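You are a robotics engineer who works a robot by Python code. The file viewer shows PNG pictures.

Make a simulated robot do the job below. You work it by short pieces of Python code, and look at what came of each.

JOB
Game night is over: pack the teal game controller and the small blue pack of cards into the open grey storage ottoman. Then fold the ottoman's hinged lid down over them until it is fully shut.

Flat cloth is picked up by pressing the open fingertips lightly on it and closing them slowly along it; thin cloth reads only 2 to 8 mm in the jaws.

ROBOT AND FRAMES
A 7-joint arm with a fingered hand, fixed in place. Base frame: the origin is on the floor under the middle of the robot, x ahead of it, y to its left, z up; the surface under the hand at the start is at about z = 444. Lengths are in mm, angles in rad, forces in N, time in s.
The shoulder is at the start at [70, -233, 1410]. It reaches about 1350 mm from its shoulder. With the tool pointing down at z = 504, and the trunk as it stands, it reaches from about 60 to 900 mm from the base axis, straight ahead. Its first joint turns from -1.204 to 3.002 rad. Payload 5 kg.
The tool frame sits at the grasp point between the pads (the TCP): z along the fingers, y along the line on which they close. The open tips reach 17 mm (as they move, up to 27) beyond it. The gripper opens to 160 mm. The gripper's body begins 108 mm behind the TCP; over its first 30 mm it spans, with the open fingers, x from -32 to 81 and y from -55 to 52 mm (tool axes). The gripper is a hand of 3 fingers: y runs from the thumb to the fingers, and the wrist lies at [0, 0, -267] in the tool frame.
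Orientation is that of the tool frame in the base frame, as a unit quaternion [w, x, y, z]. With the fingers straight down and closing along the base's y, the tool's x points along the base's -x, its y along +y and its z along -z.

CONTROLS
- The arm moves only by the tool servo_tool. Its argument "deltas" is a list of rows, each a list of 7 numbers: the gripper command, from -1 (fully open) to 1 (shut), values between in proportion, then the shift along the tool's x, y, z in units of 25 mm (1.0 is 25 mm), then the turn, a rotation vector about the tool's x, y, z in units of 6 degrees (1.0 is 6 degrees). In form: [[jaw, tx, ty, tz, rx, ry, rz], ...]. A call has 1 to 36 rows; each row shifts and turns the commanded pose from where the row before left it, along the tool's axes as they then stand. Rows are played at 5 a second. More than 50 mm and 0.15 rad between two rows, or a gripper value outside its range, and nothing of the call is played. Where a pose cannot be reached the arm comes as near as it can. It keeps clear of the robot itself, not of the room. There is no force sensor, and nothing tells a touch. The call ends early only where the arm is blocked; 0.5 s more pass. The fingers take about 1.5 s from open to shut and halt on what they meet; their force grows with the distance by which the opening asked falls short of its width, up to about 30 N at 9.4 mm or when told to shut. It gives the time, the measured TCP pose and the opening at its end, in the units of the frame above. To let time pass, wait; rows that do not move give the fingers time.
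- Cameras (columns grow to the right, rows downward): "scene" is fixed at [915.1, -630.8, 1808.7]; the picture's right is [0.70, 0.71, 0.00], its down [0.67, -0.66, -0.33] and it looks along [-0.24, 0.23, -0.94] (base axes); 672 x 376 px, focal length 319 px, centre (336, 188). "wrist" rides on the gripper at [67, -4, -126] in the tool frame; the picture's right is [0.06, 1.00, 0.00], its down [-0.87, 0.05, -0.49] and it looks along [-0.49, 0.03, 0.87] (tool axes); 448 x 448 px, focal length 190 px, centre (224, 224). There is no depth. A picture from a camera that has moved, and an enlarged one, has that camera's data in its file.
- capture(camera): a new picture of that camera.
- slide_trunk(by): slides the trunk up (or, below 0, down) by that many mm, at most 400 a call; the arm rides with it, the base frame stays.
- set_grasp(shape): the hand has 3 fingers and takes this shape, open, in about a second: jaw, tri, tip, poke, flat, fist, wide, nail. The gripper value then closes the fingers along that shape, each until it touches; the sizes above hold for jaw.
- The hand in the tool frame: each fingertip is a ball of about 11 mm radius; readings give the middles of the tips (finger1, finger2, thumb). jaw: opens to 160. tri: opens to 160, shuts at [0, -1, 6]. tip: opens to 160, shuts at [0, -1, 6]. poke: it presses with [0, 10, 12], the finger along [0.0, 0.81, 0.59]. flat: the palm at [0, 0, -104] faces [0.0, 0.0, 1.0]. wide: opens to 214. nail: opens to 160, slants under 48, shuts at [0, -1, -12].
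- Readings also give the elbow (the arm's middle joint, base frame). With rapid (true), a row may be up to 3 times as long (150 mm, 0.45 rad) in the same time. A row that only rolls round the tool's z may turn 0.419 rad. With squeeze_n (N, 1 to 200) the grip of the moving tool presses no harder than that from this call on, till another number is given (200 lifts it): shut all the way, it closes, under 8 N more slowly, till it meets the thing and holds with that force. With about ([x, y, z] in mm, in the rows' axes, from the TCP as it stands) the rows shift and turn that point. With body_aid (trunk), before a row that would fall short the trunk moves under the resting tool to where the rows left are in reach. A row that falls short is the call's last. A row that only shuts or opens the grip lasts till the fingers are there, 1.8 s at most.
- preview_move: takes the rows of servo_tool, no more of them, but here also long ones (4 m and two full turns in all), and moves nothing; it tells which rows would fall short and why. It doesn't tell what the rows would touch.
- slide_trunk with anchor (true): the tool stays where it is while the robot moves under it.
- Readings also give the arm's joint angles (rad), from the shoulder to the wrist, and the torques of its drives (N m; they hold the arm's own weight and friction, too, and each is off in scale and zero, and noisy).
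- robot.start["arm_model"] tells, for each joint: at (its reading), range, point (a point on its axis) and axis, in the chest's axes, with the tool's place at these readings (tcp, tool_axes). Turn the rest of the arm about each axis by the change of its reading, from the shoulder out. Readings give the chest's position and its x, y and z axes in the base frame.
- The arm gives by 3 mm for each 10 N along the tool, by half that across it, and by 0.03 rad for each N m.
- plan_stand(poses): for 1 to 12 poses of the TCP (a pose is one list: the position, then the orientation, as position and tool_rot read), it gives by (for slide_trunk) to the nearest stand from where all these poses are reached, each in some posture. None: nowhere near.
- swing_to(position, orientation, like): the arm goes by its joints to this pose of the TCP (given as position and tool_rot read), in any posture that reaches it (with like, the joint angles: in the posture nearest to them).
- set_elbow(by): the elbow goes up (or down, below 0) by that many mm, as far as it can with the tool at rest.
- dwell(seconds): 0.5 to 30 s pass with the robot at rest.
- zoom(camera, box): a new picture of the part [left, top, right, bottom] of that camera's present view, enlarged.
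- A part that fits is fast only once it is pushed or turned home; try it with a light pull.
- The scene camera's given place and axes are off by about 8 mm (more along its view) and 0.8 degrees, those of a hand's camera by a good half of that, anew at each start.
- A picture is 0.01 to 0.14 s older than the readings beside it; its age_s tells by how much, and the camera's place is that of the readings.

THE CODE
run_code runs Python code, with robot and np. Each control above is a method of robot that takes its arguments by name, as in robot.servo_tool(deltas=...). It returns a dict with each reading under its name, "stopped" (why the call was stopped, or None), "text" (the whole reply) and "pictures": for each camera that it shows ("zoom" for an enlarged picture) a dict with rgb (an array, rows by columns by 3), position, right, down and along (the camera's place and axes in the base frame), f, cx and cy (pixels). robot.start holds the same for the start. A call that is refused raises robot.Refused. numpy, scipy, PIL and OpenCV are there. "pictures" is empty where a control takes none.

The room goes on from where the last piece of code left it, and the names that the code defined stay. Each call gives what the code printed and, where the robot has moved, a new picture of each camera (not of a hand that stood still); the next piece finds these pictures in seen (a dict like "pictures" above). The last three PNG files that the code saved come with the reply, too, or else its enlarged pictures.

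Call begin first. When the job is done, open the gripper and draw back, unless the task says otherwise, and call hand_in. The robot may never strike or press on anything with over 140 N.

Request:
begin()

```text
The code runs in /workdir/runs/start0.
time_s: 0.0
position: [692.3, -54.0, 1115.9]
tool_rot: [-0.001, 0.0, 1.0, 0.0]
finger_gap: 160.0
shape: jaw
fingertips: [[14.5, 89.6, 7.9], [-15.3, 89.9, 7.5], [-0.7, -93.0, 4.4]]
joint angles: [1.962, 0.445, -1.946, 1.955, -1.257, 0.248, 1.482]
joint torques: [54.35, -7.9, 15.24, -5.69, -0.37, -1.58, 0.71]
elbow: [557.8, -441.0, 1595.1]
trunk travel left (down, up): [-800.0, 140.0]
chest position: [6.8, -3.5, 1409.2]
chest axes: [[1.0, -0.0004, -0.0047], [0.0004, 1.0, 0.0029], [0.0047, -0.0029, 1.0]]
at 0 s; pictures: scene, wrist
```

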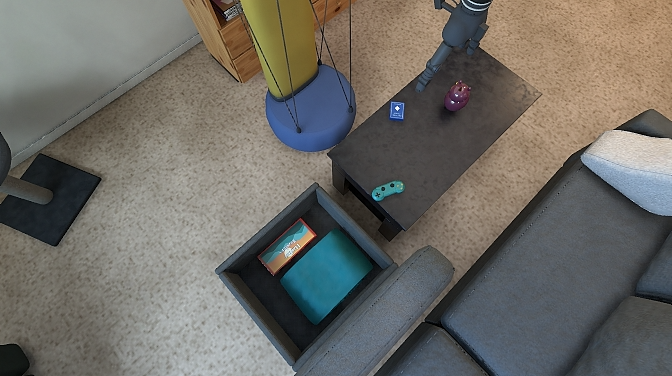

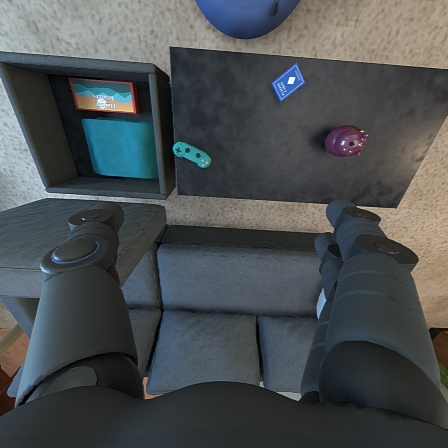

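```python
import json
print(robot.start.keys())
print(robot.start['arm_model'])
for k,v in robot.start['pictures'].items():
    print(k,{a:b for a,b in v.items() if a!='rgb'})
from PIL import Image
z1=robot.zoom(camera='scene',box=[200,170,480,376])
z2=robot.zoom(camera='scene',box=[320,60,520,240])
z3=robot.zoom(camera='wrist',box=[0,30,260,290])
for i,z in enumerate([z1,z2,z3]):
    p=z['pictures']['zoom']
    print({a:b for a,b in p.items() if a!='rgb'},p['rgb'].shape)
    Image.fromarray(p['rgb']).save(f'z{i}.png')
```

```text
dict_keys(['stopped', 'text', 'time_s', 'position', 'tool_rot', 'finger_gap', 'shape', 'fingertips', 'joint angles', 'joint torques', 'elbow', 'trunk travel left (down, up)', 'chest position', 'chest axes', 'pictures', 'arm_model'])
{'at': [1.96158, 0.44576, -1.94534, 1.95407, -1.25734, 0.24801, 1.48231], 'range': [[-1.15192, 2.96706], [-0.40143, 2.56563], [-2.56563, 2.56563], [0.03491, 2.51327], [-1.46608, 1.46608], [-2.00713, 2.00713], [-3.00197, 3.00197]], 'point': [[63.3, -141.1, 1.3], [63.3, -229.1, 1.5], [203.6, -301.5, 60.3], [550.2, -439.0, 190.5], [655.6, -43.9, 71.7], [679.4, -46.4, -19.4], [679.8, -46.7, -74.4]], 'axis': [[0.0, -1.0, 0.0029], [0.3853, -0.0027, -0.9228], [0.8326, -0.4302, 0.3489], [-0.213, 0.3328, 0.9186], [0.9634, -0.0852, 0.2542], [0.0892, 0.996, -0.0045], [0.0086, -0.0053, -0.9999]], 'slides': [False, False, False, False, False, False, False], 'tcp': [681.7, -47.8, -286.1], 'tool_axes': [[-1.0, 0.0009, -0.0086], [0.0009, 1.0, -0.0052], [0.0086, -0.0053, -0.9999]]}
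scene {'position': array([ 915.1, -630.8, 1808.7]), 'right': array([0.7   , 0.7141, 0.    ]), 'down': array([ 0.6742, -0.6609, -0.3297]), 'along': array([-0.2354,  0.2308, -0.9441]), 'f': 318.9, 'cx': 336.0, 'cy': 188.0, 'age_s': 0.048}
wrist {'position': array([ 625.8,  -59.2, 1242.5]), 'right': array([-6.080e-02,  9.981e-01, -1.000e-04]), 'down': array([0.8694, 0.053 , 0.4912]), 'along': array([ 0.4902,  0.0298, -0.871 ]), 'f': 190.0, 'cx': 224.0, 'cy': 224.0, 'age_s': 0.045}
{'position': array([ 915.1, -630.8, 1808.7]), 'right': array([0.7   , 0.7141, 0.    ]), 'down': array([ 0.6742, -0.6609, -0.3297]), 'along': array([-0.2354,  0.2308, -0.9441]), 'f': 582.1, 'cx': 328.7, 'cy': 32.9, 'age_s': 0.048} (376, 672, 3)
{'position': array([ 915.1, -630.8, 1808.7]), 'right': array([0.7   , 0.7141, 0.    ]), 'down': array([ 0.6742, -0.6609, -0.3297]), 'along': array([-0.2354,  0.2308, -0.9441]), 'f': 666.2, 'cx': 160.5, 'cy': 267.4, 'age_s': 0.048} (376, 672, 3)
{'position': array([ 625.8,  -59.2, 1242.5]), 'right': array([-6.080e-02,  9.981e-01, -1.000e-04]), 'down': array([0.8694, 0.053 , 0.4912]), 'along': array([ 0.4902,  0.0298, -0.871 ]), 'f': 327.3, 'cx': 386.0, 'cy': 334.3, 'age_s': 0.045} (448, 448, 3)
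at 0 s; pictures: z0.png, z1.png, z2.png
```

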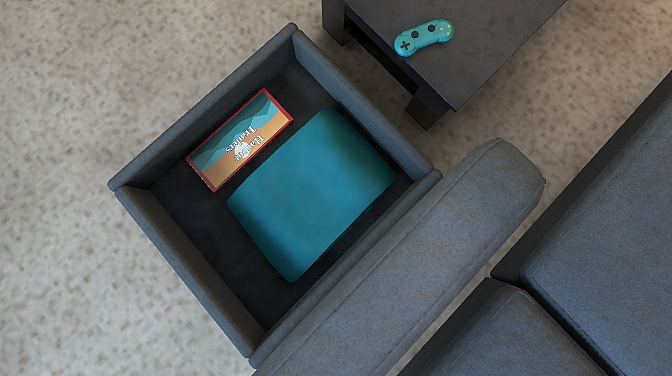

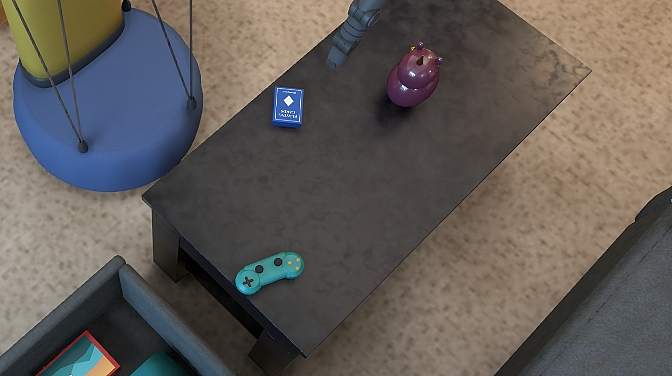

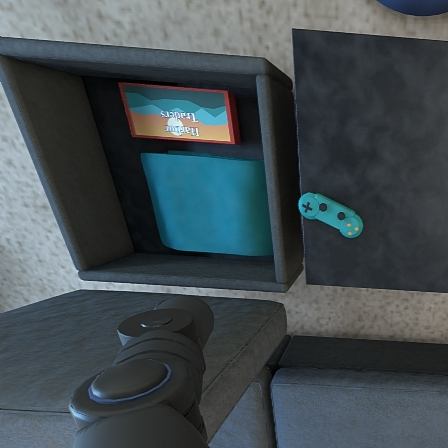

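```python
from scipy.spatial.transform import Rotation as Rot
import cv2
np.set_printoptions(precision=3,suppress=True)
def ray(p,u,v):
    d=np.array(p['along'])+np.array(p['right'])*(u-p['cx'])/p['f']+np.array(p['down'])*(v-p['cy'])/p['f']
    return np.array(p['position'],float),d/np.linalg.norm(d)
def onz(p,u,v,z):
    o,d=ray(p,u,v); return o+d*(z-o[2])/d[2]
def proj(p,X):
    X=np.array(X,float)-p['position']; w=X@p['along']
    return np.array([p['cx']+p['f']*(X@p['right'])/w,p['cy']+p['f']*(X@p['down'])/w])
def tri(*obs):
    A=np.zeros((3,3));b=np.zeros(3);rs=[]
    for p,u,v in obs:
        o,d=ray(p,u,v);M=np.eye(3)-np.outer(d,d);A+=M;b+=M@o;rs.append((o,M))
    X=np.linalg.solve(A,b)
    return X,[round(float(np.linalg.norm(M@(X-o))),1) for o,M in rs]
S0=robot.start['pictures']['scene'];W0=robot.start['pictures']['wrist']
Z1=z1['pictures']['zoom'];Z2=z2['pictures']['zoom'];Z3=z3['pictures']['zoom']
print('table c1',tri((Z2,143,196),(Z3,293,29)))
print('table c2',tri((Z2,306,357),(Z3,306,284)))
print('table c3',tri((Z2,592,70),(W0,397,208)))
print('ctrl dpad',tri((Z2,249,282),(Z3,308,207)))
print('ctrl buttons',tri((Z2,293,265),(Z3,352,228)))
print('cards',tri((Z2,289,101),(W0,292,80)))
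print('ott c near-table robot side',tri((Z1,293,25),(Z3,266,60)))
print('ott c near-table hinge',tri((Z1,440,173),(Z3,283,290)))
print('ott c far hinge',tri((Z1,250,364),(Z3,79,277)))
print('ott c far robot',tri((Z1,110,185),(W0,-3,52)))
print('game box',tri((Z1,265,89),(Z3,228,90)),tri((Z1,293,119),(Z3,235,144)),tri((Z1,214,192),(Z3,131,140)),tri((Z1,186,159),(Z3,119,83)))
print('blanket',tri((Z1,228,203),(Z3,141,154)),tri((Z1,291,282),(Z3,165,247)))
```

```text
table c1 (array([ 454.84 , -226.88 ,  513.106]), [4.4, 4.4])
table c2 (array([ 923.852, -234.768,  488.98 ]), [2.7, 2.7])
table c3 (array([943.258, 769.472, 454.535]), [15.4, 15.4])
ctrl dpad (array([ 740.604, -212.35 ,  525.484]), [2.7, 2.7])
ctrl buttons (array([ 778.039, -121.115,  523.138]), [3.2, 3.2])
cards (array([528.64 , 126.764, 582.406]), [4.4, 4.4])
ott c near-table robot side (array([ 471.817, -325.553,  348.536]), [3.4, 3.4])
ott c near-table hinge (array([ 999.953, -335.348,  351.084]), [2.0, 2.0])
ott c far hinge (array([ 995.009, -942.722,  324.833]), [11.0, 11.0])
ott c far robot (array([ 453.204, -936.826,  294.782]), [11.3, 11.3])
game box (array([ 509.791, -481.282,  185.182]), [5.7, 5.7]) (array([ 630.663, -482.641,  188.913]), [7.3, 7.3]) (array([ 632.857, -767.624,  194.666]), [13.3, 13.3]) (array([ 506.442, -768.379,  176.66 ]), [10.7, 10.7])
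blanket (array([ 671.744, -763.173,  171.424]), [8.0, 8.0]) (array([ 937.67 , -774.237,  163.027]), [12.1, 12.1])
at 0 s; pictures: none, as the robot has not moved
```

```python
from scipy.spatial.transform import Slerp
def q2R(q): return Rot.from_quat([q[1],q[2],q[3],q[0]])
def R2q(R):
    q=R.as_quat(); return [float(q[3]),float(q[0]),float(q[1]),float(q[2])]
state={'r':robot.start,'jaw':-1.0}
def cur():
    r=state['r']; return np.array(r['position'],float),q2R(r['tool_rot'])
def down(yaw_deg=0):
    return Rot.from_euler('z',yaw_deg,degrees=True)*Rot.from_matrix(np.diag([-1,1,-1.]))
def rows_for(way,jaw,step=40,astep=0.12,start=None):
    p,R=start if start is not None else cur()
    rows=[]
    for (p1,R1) in way:
        p1=np.array(p1,float)
        ang=(R.inv()*R1).magnitude()
        n=max(1,int(np.ceil(max(np.linalg.norm(p1-p)/step,ang/astep))))
        rv=(R.inv()*R1).as_rotvec()
        pa,Ra=p,R
        for i in range(1,n+1):
            pb=p+(p1-p)*i/n; Rb=R*Rot.from_rotvec(rv*i/n)
            t=Ra.inv().apply(pb-pa)/25; r=(Ra.inv()*Rb).as_rotvec()/np.radians(6)
            rows.append([float(jaw)]+[float(x) for x in t]+[float(x) for x in r])
            pa,Ra=pb,Rb
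        p,R=p1,R1
    return rows
def show(r):
    print('t',r['time_s'],'pos',r['position'],'q',r['tool_rot'],'gap',r['finger_gap'],'stopped',r['stopped'])
    print('   j',r['joint angles'],'tq',r['joint torques'],'elbow',r['elbow'],'chest',r['chest position'])
def play(rows,quiet=False,**kw):
    for i in range(0,len(rows),36):
        r=robot.servo_tool(deltas=rows[i:i+36],**kw); state['r']=r
        if r['stopped']: break
    if not quiet or r['stopped']: show(r)
    return r
def go(p,R=None,jaw=None,step=40,astep=0.12,quiet=False,**kw):
    if R is None: R=cur()[1]
    if jaw is None: jaw=state['jaw']
    state['jaw']=jaw
    return play(rows_for([(p,R)],jaw,step,astep),quiet=quiet,**kw)
def prev(way,jaw=None):
    rows=rows_for(way,state['jaw'] if jaw is None else jaw,step=150,astep=0.4)
    r=robot.preview_move(deltas=rows); print(r['text']); return r
shots={}
def snap(name,cam='wrist'):
    r=robot.capture(camera=cam); p=r['pictures'][cam]; p['tcp']=cur(); shots[name]=p
    return p
def save(p,name,scale=2):
    im=Image.fromarray(p['rgb']); im=im.resize((im.width*scale,im.height*scale),Image.LANCZOS); im.save(name+'.png')
W0['tcp']=cur(); shots['w0']=W0
prev([([692,-400,1116],down(0)),([600,-640,1116],down(0))])
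r=go([692,-350,1116],down(0))
print(r['text'])
save(snap('w1'),'w1')
r=go([620,-630,1116],down(0))
save(snap('w2'),'w2')
```

```text
every row is in reach
fingertips at the last pose, as now bent (base frame): [[583.0, -549.0, 1110.0], [613.0, -549.0, 1110.0], [598.0, -731.0, 1112.0]]
t 2.9 pos [690.2, -349.2, 1119.0] q [-0.001, 0.0, 1.0, 0.001] gap 160.1 stopped None
   j [2.131, 0.883, -2.192, 1.997, -1.274, 0.241, 1.042] tq [45.43, -21.61, 16.09, -5.44, -0.47, -1.3, 0.68] elbow [403.0, -648.2, 1590.0] chest [5.8, -6.8, 1409.1]
time_s: 2.9
position: [690.2, -349.2, 1119.0]
tool_rot: [-0.001, 0.0, 1.0, 0.001]
finger_gap: 160.1
shape: jaw
fingertips: [[15.1, 89.4, 5.6], [-15.7, 90.1, 6.2], [-0.7, -93.0, 4.4]]
joint angles: [2.131, 0.883, -2.192, 1.997, -1.274, 0.241, 1.042]
joint torques: [45.43, -21.61, 16.09, -5.44, -0.47, -1.3, 0.68]
elbow: [403.0, -648.2, 1590.0]
joints allow a turn about the tool's z of: [1.92, -4.014]
trunk travel left (down, up): [-800.0, 140.0]
chest position: [5.8, -6.8, 1409.1]
chest axes: [[1.0, -0.0001, -0.004], [0.0001, 1.0, 0.0047], [0.004, -0.0047, 1.0]]
t 5.0 pos [619.1, -630.4, 1115.1] q [0.0, -0.001, 1.0, 0.0] gap 160.1 stopped None
   j [2.356, 1.297, -2.382, 1.859, -1.471, 0.166, 0.489] tq [31.82, -37.2, 16.51, -4.14, -0.61, -1.45, 0.7] elbow [212.7, -767.2, 1516.8] chest [3.2, -8.0, 1410.4]
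at 5 s; pictures: scene, wrist, w1.png, w2.png
```

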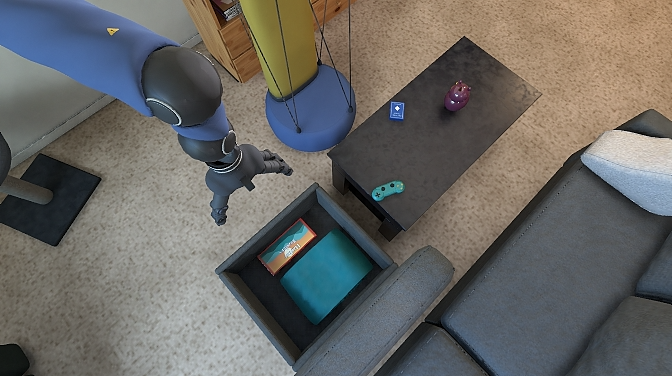

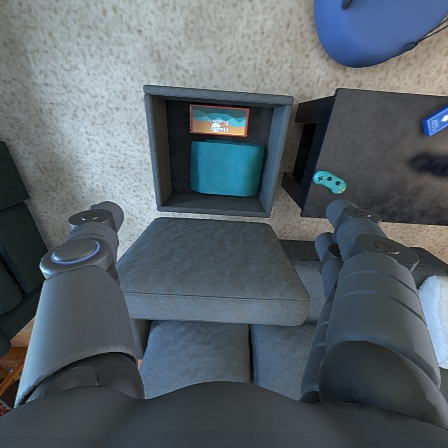

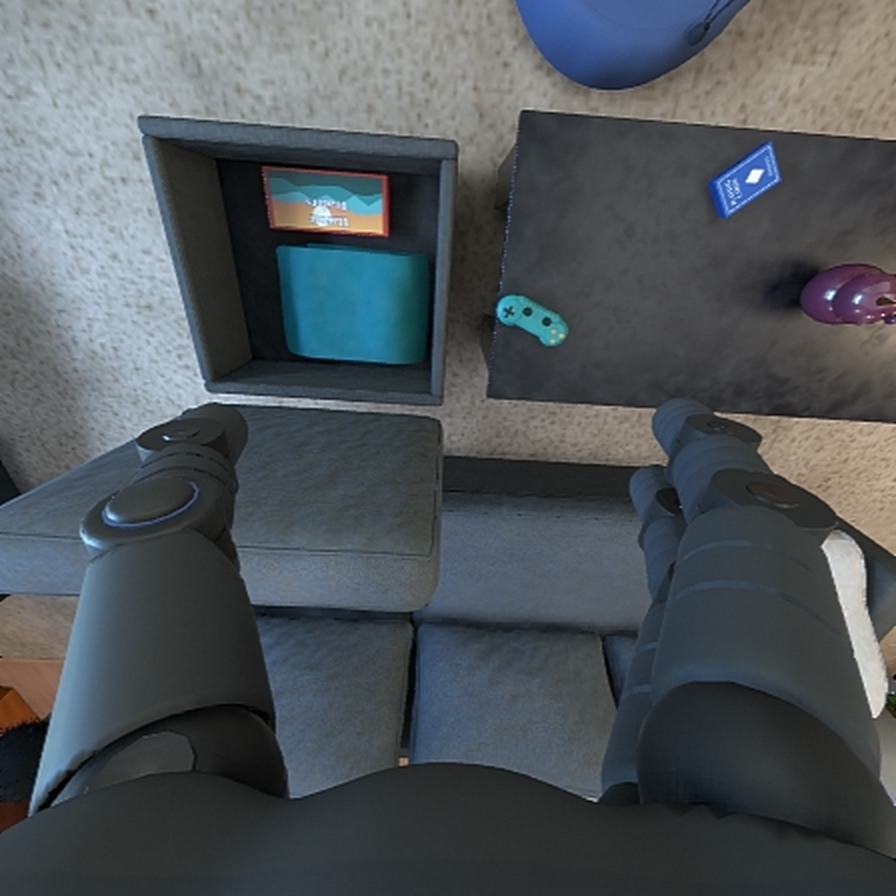

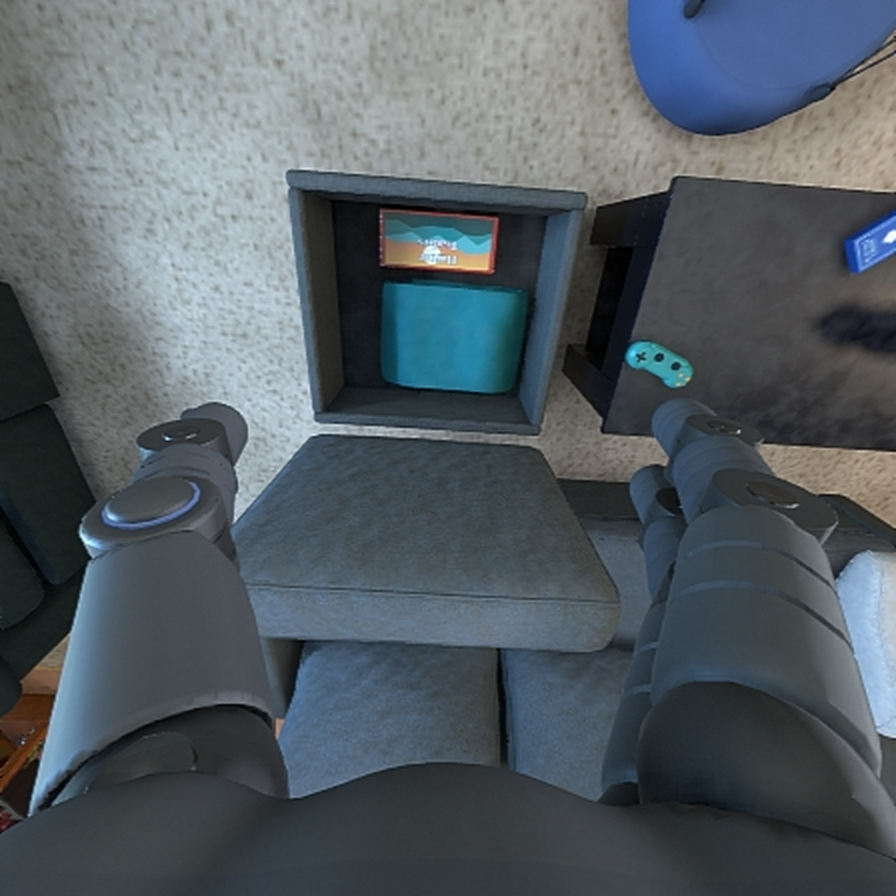

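```python
w1=shots['w1'];w2=shots['w2']
def T(n,*obs):
    X,e=tri(*obs); print(n,X.round(0),e); return X
T('table c1',(W0,170,47),(w1,521/2,111/2),(w2,674/2,177/2))
T('table c2',(W0,177.5,195),(w1,488/2,397/2),(w2,603/2,432/2))
T('dpad',(W0,178.5,150),(w1,509/2,312/2),(w2,641/2,357/2))
T('ott far robot',(w1,139/2,118/2),(w2,288/2,172/2))
T('ott near robot',(w1,457/2,142/2),(w2,586/2,194/2))
T('ott far hinge',(w1,206/2,389/2),(w2,314/2,420/2))
T('ott near hinge',(w1,442/2,403/2),(w2,539/2,434/2))
T('lid low near',(w1,440/2,419/2),(w2,538/2,448/2))
T('lid top near inner',(w1,436/2,556/2),(w2,617/2,602/2))
T('lid top near outer',(w1,424/2,608/2),(w2,606/2,650/2))
T('box',(w1,263/2,167/2),(w2,379/2,209/2))
T('box',(w1,389/2,236/2),(w2,494/2,273/2))
T('blanket',(w1,277/2,247/2),(w2,384/2,283/2))
T('blanket',(w1,422/2,363/2),(w2,512/2,392/2))
T('floor in',(w1,217/2,159/2),(w2,333/2,201/2))
T('floor in',(w1,252/2,360/2),(w2,344/2,386/2))
za=robot.zoom(camera='wrist',box=[130,70,310,250])['pictures']['zoom']
zb=robot.zoom(camera='wrist',box=[110,170,330,390])['pictures']['zoom']
zc=robot.zoom(camera='scene',box=[270,230,480,376])['pictures']['zoom']
save(za,'za');save(zb,'zb');save(zc,'zc')
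```

```text
table c1 [ 440. -245.  427.] [0.7, 1.3, 0.7]
table c2 [ 937. -245.  444.] [3.2, 2.5, 3.5]
dpad [ 748. -226.  469.] [0.9, 1.9, 1.0]
ott far robot [ 460. -979.  262.] [1.8, 1.8]
ott near robot [ 459. -344.  259.] [0.9, 0.9]
ott far hinge [1033. -986.  264.] [0.1, 0.1]
ott near hinge [1033. -344.  269.] [1.6, 1.6]
lid low near [1068. -346.  294.] [0.7, 0.7]
lid top near inner [1028. -345.  847.] [0.8, 0.8]
lid top near outer [1093. -359.  883.] [0.5, 0.5]
box [ 507. -818.   82.] [1.6, 1.6]
box [ 637. -506.  105.] [1.6, 1.6]
blanket [ 682. -807.   92.] [1.4, 1.4]
blanket [ 969. -409.  117.] [0.2, 0.2]
floor in [ 495. -943.   52.] [1.3, 1.3]
floor in [1009. -951.   53.] [2.8, 2.8]
at 5 s; pictures: za.png, zb.png, zc.png
```

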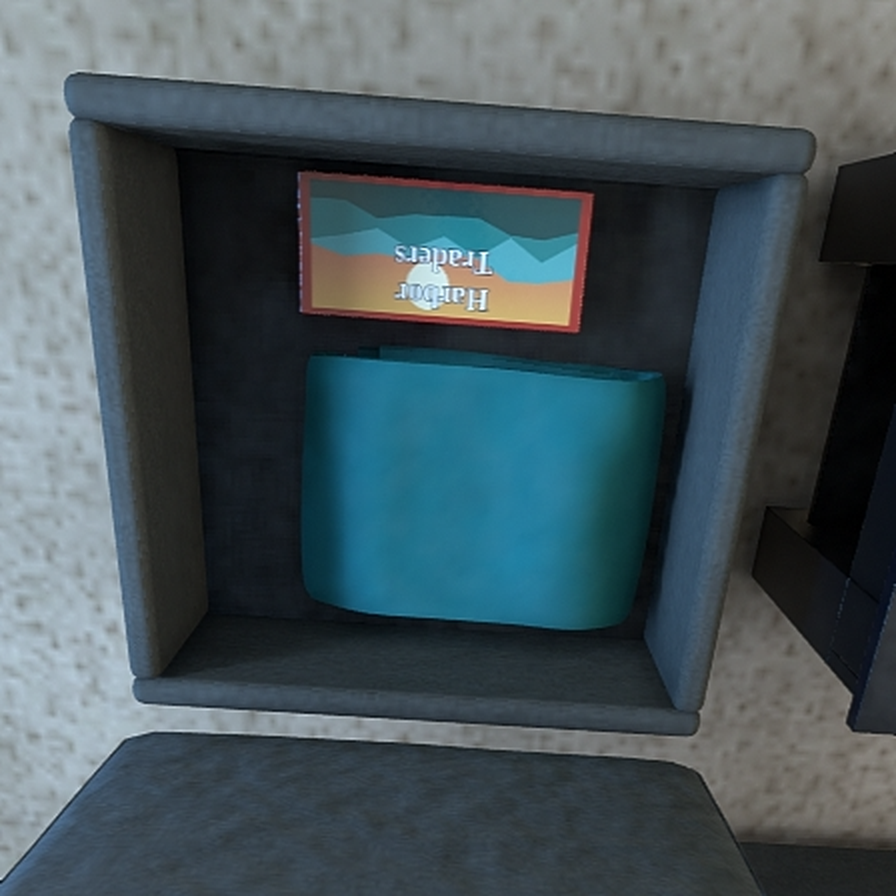

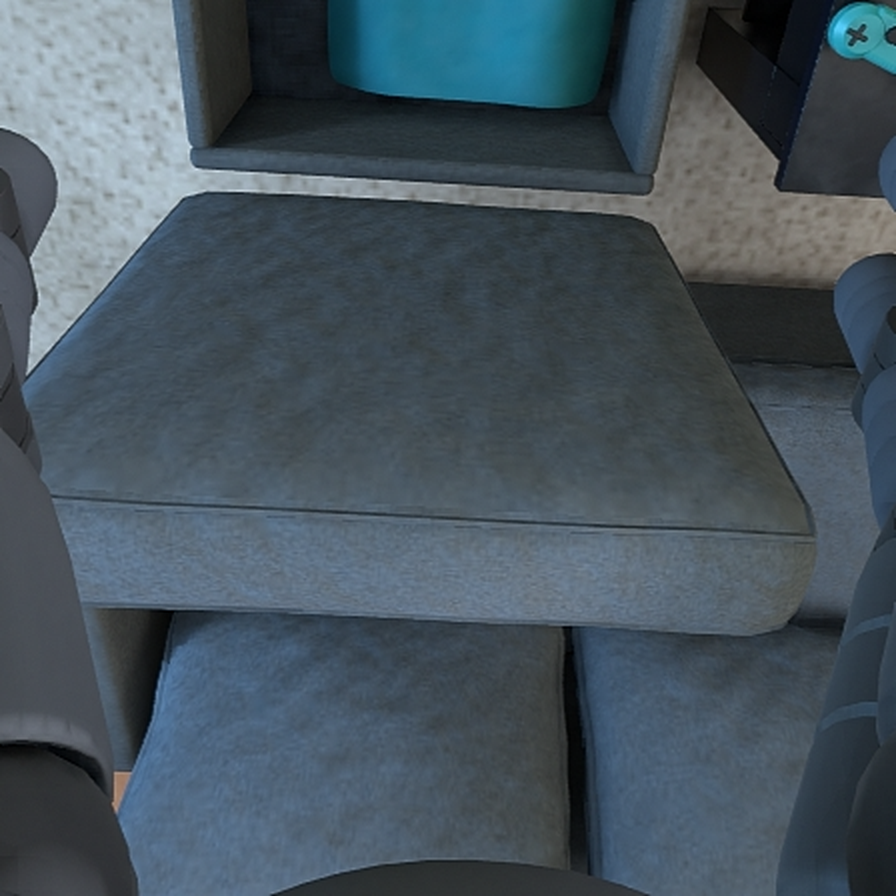

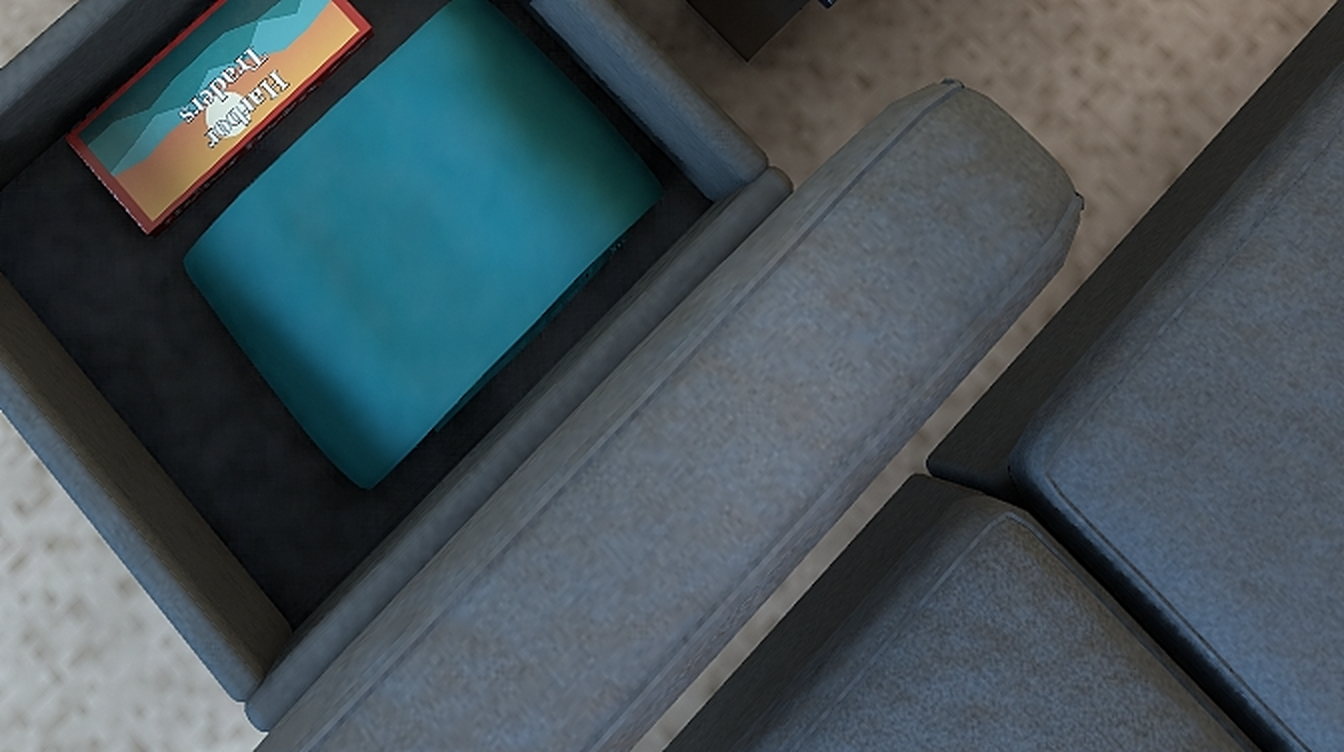

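```python
r=go([700,-180,1116],down(0))
r=robot.slide_trunk(by=-300); state['r']=r; show(r)
save(snap('w3'),'w3')
r=go([740,-180,640],down(0))
save(snap('w4'),'w4')
```

```text
t 7.9 pos [700.9, -179.0, 1115.0] q [-0.001, 0.001, 1.0, -0.003] gap 160.1 stopped None
   j [2.066, 0.613, -2.11, 2.0, -1.197, 0.262, 1.328] tq [50.61, -12.78, 15.33, -6.12, -0.43, -1.59, 0.7] elbow [500.5, -525.8, 1622.2] chest [6.3, -3.8, 1408.0]
t 12.0 pos [700.2, -179.0, 817.4] q [0.0, 0.0, 1.0, 0.0] gap 160.1 stopped None
   j [2.072, 0.614, -2.119, 1.998, -1.189, 0.264, 1.325] tq [51.5, -13.0, 15.43, -6.59, -0.23, -1.53, 0.7] elbow [497.7, -528.9, 1321.5] chest [5.4, -4.3, 1108.4]
t 13.9 pos [741.3, -180.7, 637.9] q [0.0, 0.0, 1.0, 0.0] gap 160.1 stopped None
   j [1.829, 0.548, -2.204, 1.827, -1.042, 0.086, 1.234] tq [56.39, -9.93, 15.18, -2.92, -0.11, -1.54, 0.71] elbow [555.2, -500.4, 1212.9] chest [5.8, -4.1, 1107.9]
at 14 s; pictures: scene, wrist, w3.png, w4.png
```

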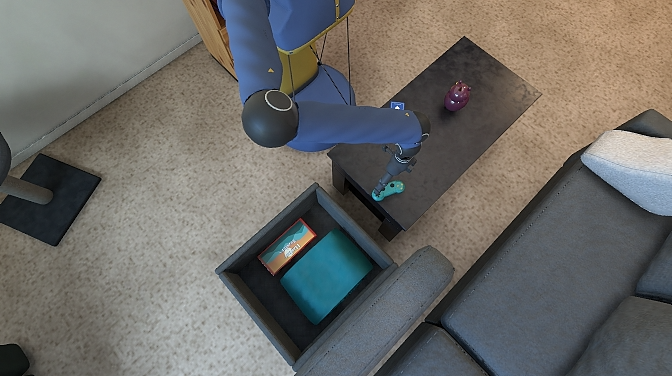

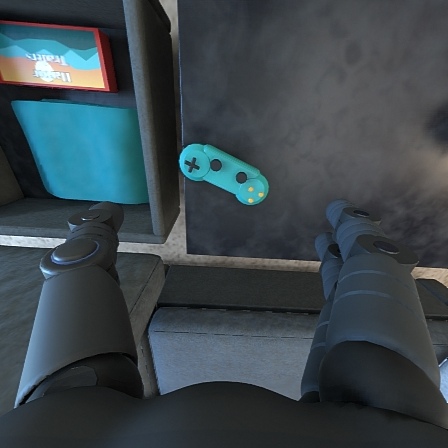

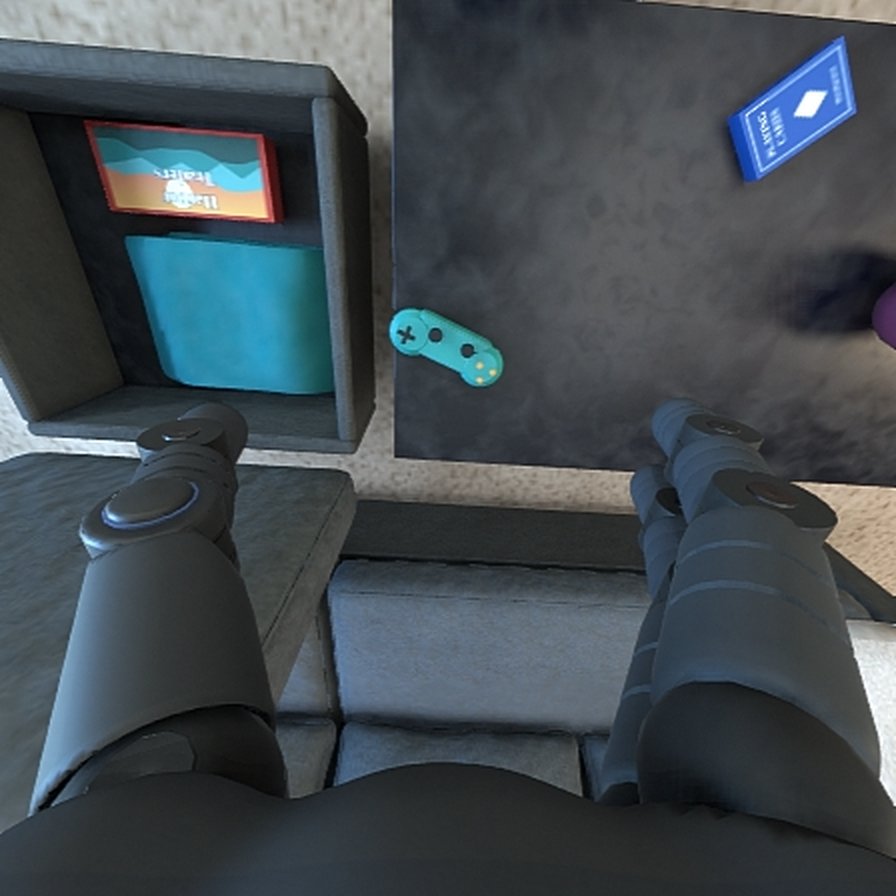

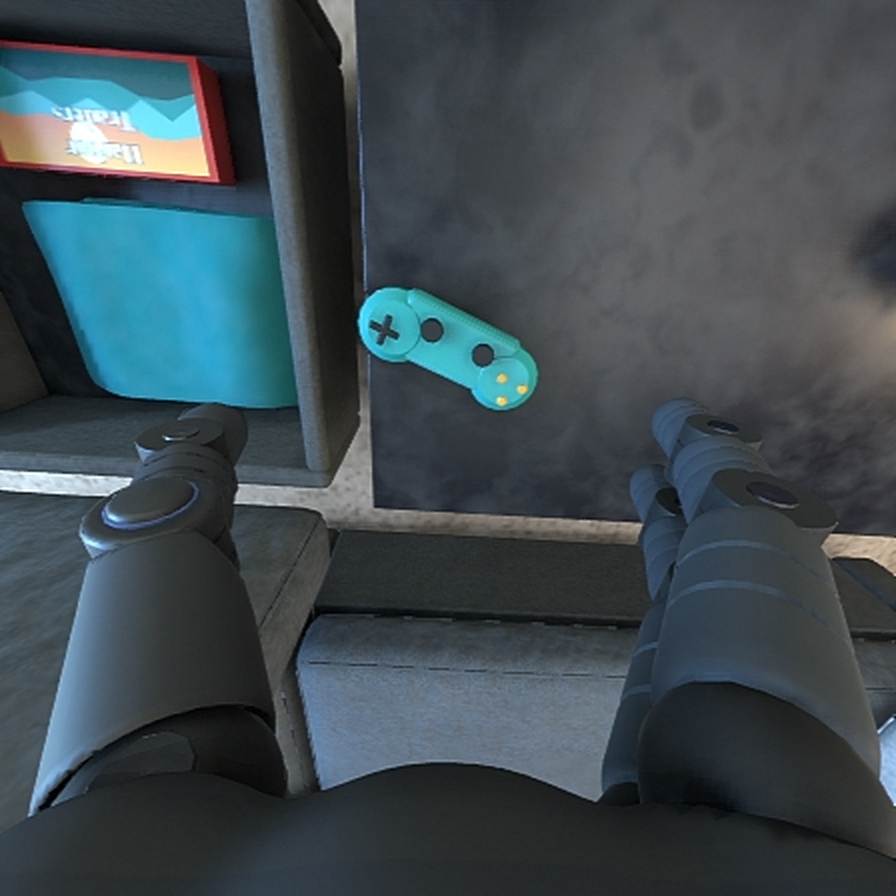

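```python
w3=shots['w3'];w4=shots['w4']
z4=robot.zoom(camera='wrist',box=[160,110,290,240])['pictures']['zoom'];shots['z4']=z4
save(z4,'z4')
r=go([765,-180,600],down(65))
save(snap('w5'),'w5')
z5=robot.zoom(camera='wrist',box=[150,110,300,260])['pictures']['zoom'];shots['z5']=z5
save(z5,'z5')
```

```text
t 16.3 pos [764.8, -178.4, 598.3] q [-0.002, -0.536, 0.844, -0.002] gap 160.1 stopped None
   j [1.773, 0.515, -2.215, 1.742, -1.014, 0.079, 0.063] tq [57.62, -8.89, 15.38, -2.79, -0.44, -1.64, 0.93] elbow [566.9, -486.9, 1184.4] chest [5.1, -3.7, 1106.7]
at 16 s; pictures: scene, wrist, z4.png, w5.png, z5.png
```

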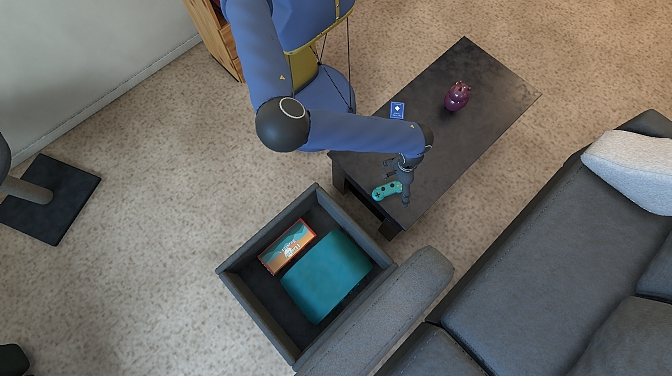

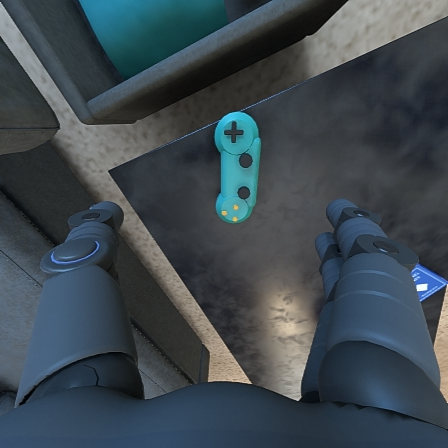

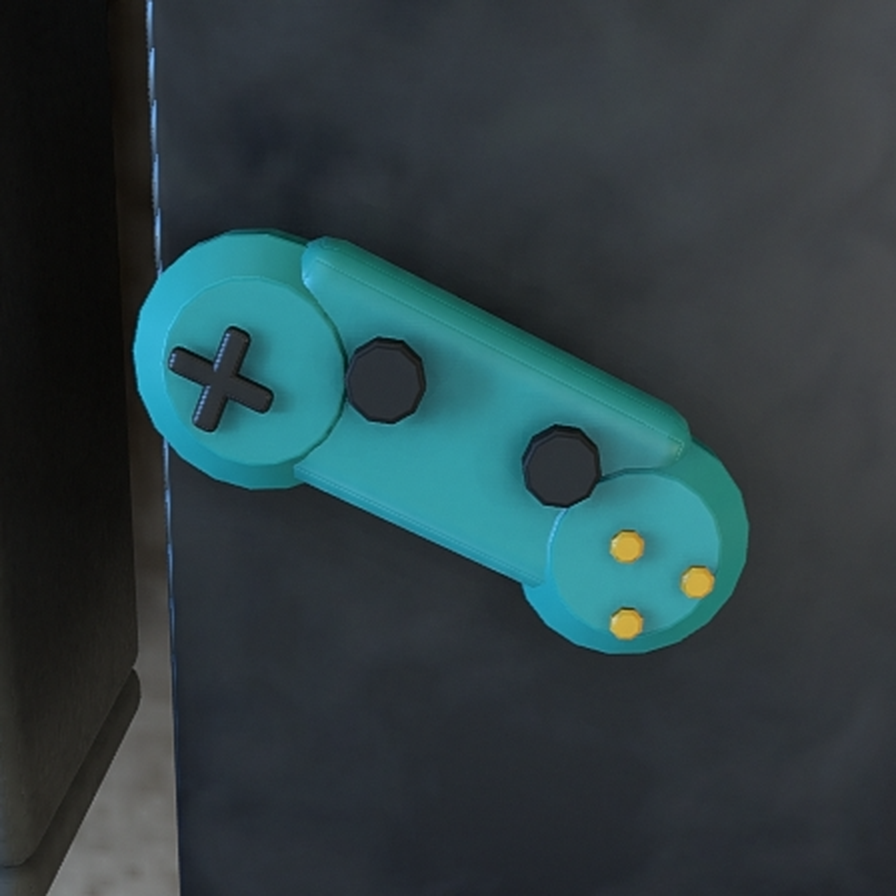

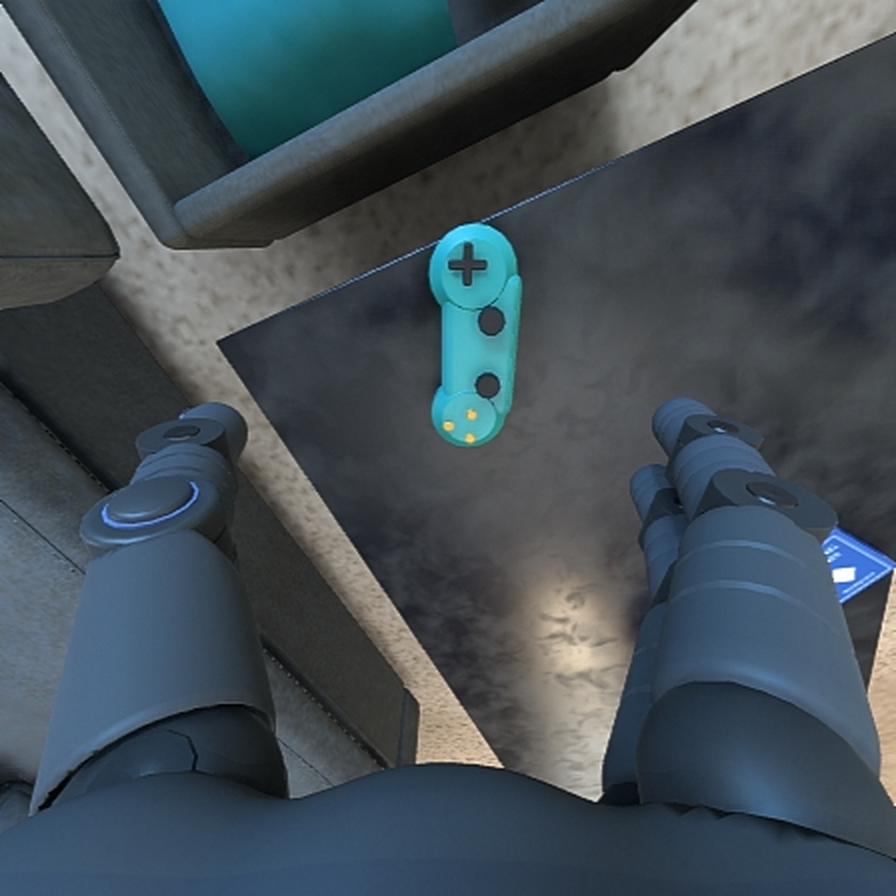

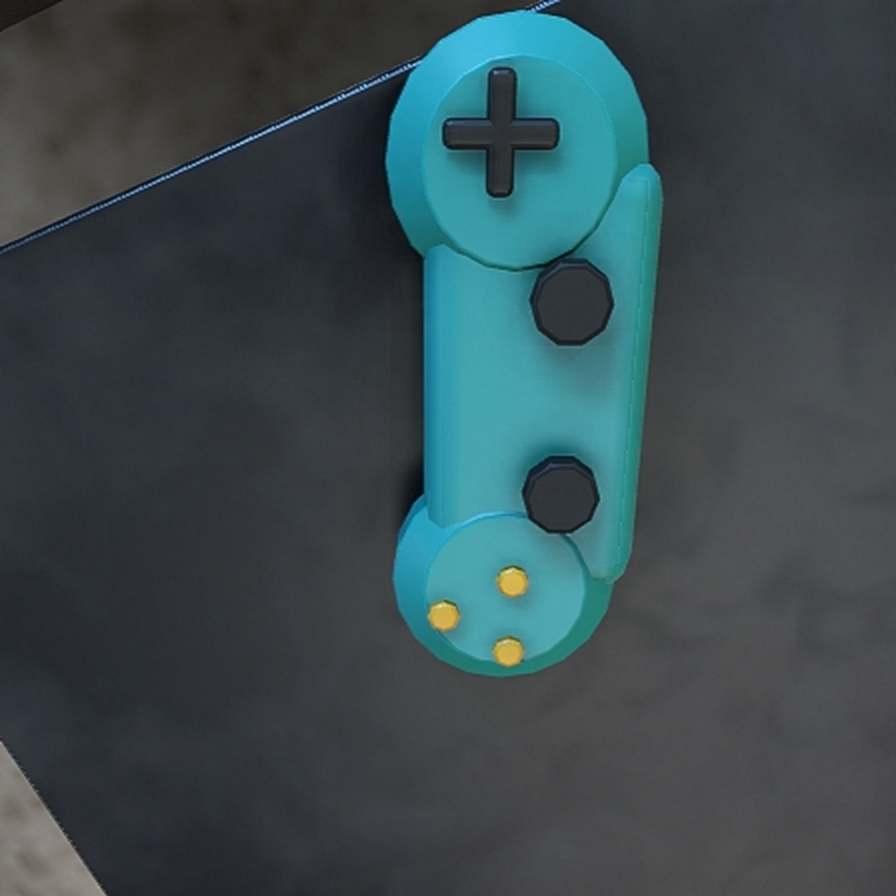

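```python
from scipy.optimize import least_squares
w5=shots['w5']
def corr(p,x):
    A=np.array([p['right'],p['down'],p['along']]).T
    A2=A@Rot.from_rotvec(x[:3]).as_matrix()
    q=dict(p);q['right'],q['down'],q['along']=A2.T;q['position']=np.array(p['position'])+A@x[3:6]
    return q
feats={
'dpad':[(W0,178.5,150),(w1,509/2,312/2),(w2,641/2,357/2),(w3,405/2,334/2),(z4,221/2,380/2),(z5,501/2,133/2)],
's1':[(w3,435/2,335/2),(z4,385/2,382/2),(z5,572/2,303/2),(w1,527/2,312/2),(w2,659/2,358/2)],
's2':[(w3,468/2,351/2),(z4,562/2,468/2),(z5,561/2,496/2),(w1,547/2,321/2),(w2,675/2,367/2)],
'y1':[(z4,627/2,547/2),(z5,512/2,581/2),(w3,479/2,366/2)],
'y2':[(z4,698/2,582/2),(z5,508/2,652/2),(w3,494/2,373/2)],
'y3':[(z4,626/2,624/2),(z5,443/2,616/2),(w3,480/2,380/2)],
'tc2':[(W0,177.5,195),(w1,488/2,397/2),(w2,603/2,432/2),(w3,395/2,457/2),(w4,374/2,507/2),(w5,217/2,342/2)],
'tc1':[(W0,170,47),(w1,521/2,111/2),(w2,674/2,177/2)],
'box1':[(w1,263/2,167/2),(w2,379/2,209/2),(w3,84/2,120/2)],
'diam':[(w1,754/2,177/2),(w3,809/2,103/2),(w5,844/2,574/2)],
}
def fit(feats):
    names=list(feats)
    X0=np.concatenate([tri(*feats[n])[0] for n in names])
    def res(x):
        out=[]
        for i,n in enumerate(names):
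            X=x[6+3*i:9+3*i]
            for p,u,v in feats[n]:
                e=(proj(corr(p,x),X)-[u,v])*190/p['f']
                out+=list(e/0.6)
        out+=list(x[:3]/np.radians(0.5))+list(x[3:6]/4)
        return np.array(out)
    s=least_squares(res,np.concatenate([np.zeros(6),X0]),loss='soft_l1')
    print('rot deg',np.degrees(s.x[:3]),'t',s.x[3:6],'rms',np.sqrt(np.mean(s.fun**2)))
    for i,n in enumerate(names): print(n,s.x[6+3*i:9+3*i].round(1))
    return s.x[:6]
CAL=fit(feats)
C=lambda p:corr(p,CAL)
for z in (455,465):
    print(z,[onz(C(z5),u/2,v/2,z).round(1) for u,v in [(425,260),(425,500),(661,200),(631,560),(520,12),(503,676),(387,160),(394,575)]])
```

```text
rot deg [ 0.674 -0.203 -0.101] t [ 0.476 -6.47  -2.208] rms 0.5427846460645709
dpad [ 732.3 -231.2  465.3]
s1 [ 729.9 -194.9  468.8]
s2 [ 746.4 -153.9  467.6]
y1 [ 764.4 -137.2  466.9]
y2 [ 772.5 -118.4  465.2]
y3 [ 783.6 -134.5  466.4]
tc2 [ 922.5 -249.5  439. ]
tc1 [ 424.2 -249.1  426.7]
box1 [ 488.2 -817.4  106.5]
diam [490.8 152.7 459.5]
455 [array([ 757. , -212.8,  455. ]), array([ 778.2, -160.6,  455. ]), array([ 704.5, -205.3,  455. ]), array([ 735.5, -126.6,  455. ]), array([ 721.1, -250. ,  455. ]), array([ 777.3, -107.1,  455. ]), array([ 757. , -234.7,  455. ]), array([ 793.1, -144.9,  455. ])]
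465 [array([ 756.3, -214. ,  465. ]), array([ 776.7, -163.8,  465. ]), array([ 705.7, -206.8,  465. ]), array([ 735.6, -131.1,  465. ]), array([ 721.7, -249.8,  465. ]), array([ 775.8, -112.3,  465. ]), array([ 756.3, -235.1,  465. ]), array([ 791.1, -148.7,  465. ])]
at 16 s; pictures: none, as the robot has not moved
```

```python
def grip(j,n=1,**kw):
    state['jaw']=j
    r=play([[j,0,0,0,0,0,0]]*n,quiet=True,**kw)
    print('jaw',j,'gap',r['finger_gap'],'tips',r['fingertips'],'pos',r['position']);return r
r=go([745,-177,560],down(68))
for j in (0.8,0.5,0.35,0.2,0.0,-0.1):
    grip(j)
save(snap('w6'),'w6')
```

```text
t 17.1 pos [744.8, -179.6, 559.5] q [0.005, -0.559, 0.829, 0.0] gap 160.1 stopped None
   j [1.724, 0.529, -2.229, 1.763, -0.97, 0.016, 0.012] tq [56.39, -7.56, 14.32, -3.23, -0.34, -1.52, 0.78] elbow [568.7, -493.2, 1163.8] chest [4.8, -4.0, 1106.7]
jaw 0.8 gap 16.4 tips [[14.7, 15.2, 4.4], [-15.3, 14.4, 5.8], [1.1, -16.3, 3.7]] pos [745.5, -180.3, 558.9]
jaw 0.5 gap 38.9 tips [[15.2, 29.6, 5.7], [-14.8, 30.3, 5.7], [-0.2, -31.9, 5.0]] pos [745.5, -180.3, 558.9]
jaw 0.35 gap 50.7 tips [[15.3, 36.3, 7.3], [-14.0, 35.8, 7.3], [-0.8, -37.6, 4.7]] pos [745.5, -180.3, 558.9]
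jaw 0.2 gap 62.2 tips [[16.0, 41.8, 5.8], [-15.1, 41.4, 5.8], [-0.2, -43.6, 5.2]] pos [745.6, -180.3, 558.9]
jaw 0.0 gap 79.5 tips [[14.6, 49.3, 6.4], [-14.9, 50.5, 7.4], [0.3, -52.3, 5.1]] pos [745.5, -180.3, 558.9]
jaw -0.1 gap 87.2 tips [[15.7, 53.7, 7.5], [-14.6, 53.7, 7.5], [-0.2, -56.5, 5.5]] pos [745.5, -180.3, 558.9]
at 24 s; pictures: scene, wrist, w6.png
```

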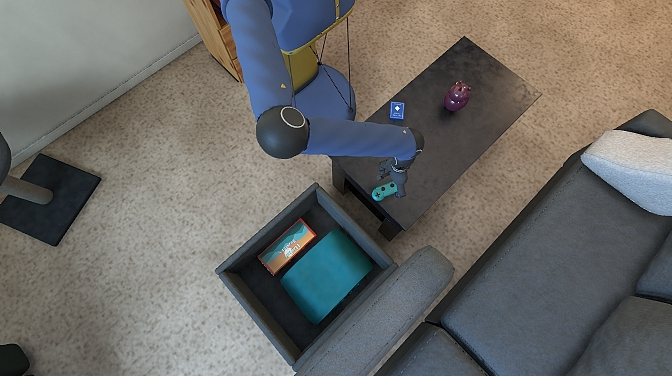

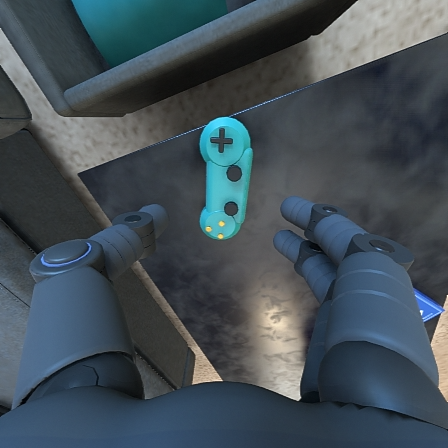

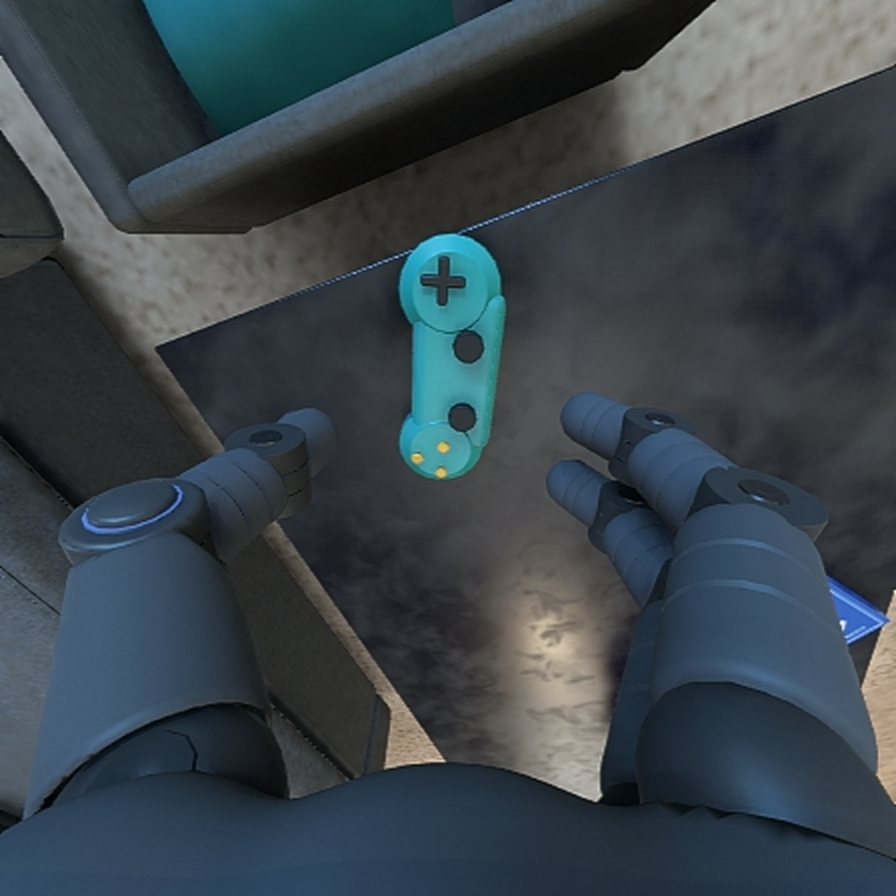

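```python
w6=shots['w6']
r=go([745,-177,495],down(68),step=25)
w7=snap('w7');save(w7,'w7')
# marks
def mark(p,pts,name,scale=2):
    im=cv2.resize(p['rgb'],None,fx=scale,fy=scale,interpolation=cv2.INTER_CUBIC)
    for X in pts:
        u,v=proj(p,X)*scale
        cv2.drawMarker(im,(int(round(u)),int(round(v))),(255,0,0),cv2.MARKER_CROSS,12,1)
    Image.fromarray(im).save(name+'.png')
P,R=cur()
tips=[P+R.apply(t) for t in r['fingertips']]
mark(C(w7),tips+[[732.3,-231.2,465.3],[729.9,-194.9,468.8],[746.4,-153.9,467.6],[922.5,-249.5,439],[P[0],P[1],465]],'w7m')
```

```text
t 24.8 pos [743.7, -173.6, 495.4] q [-0.002, -0.559, 0.829, 0.002] gap 87.7 stopped None
   j [1.609, 0.508, -2.19, 1.684, -0.974, -0.031, -0.03] tq [58.11, -5.9, 14.23, -0.66, -0.61, -1.59, 0.63] elbow [575.6, -479.5, 1103.2] chest [6.0, -3.4, 1105.2]
at 25 s; pictures: scene, wrist, w7.png, w7m.png
```

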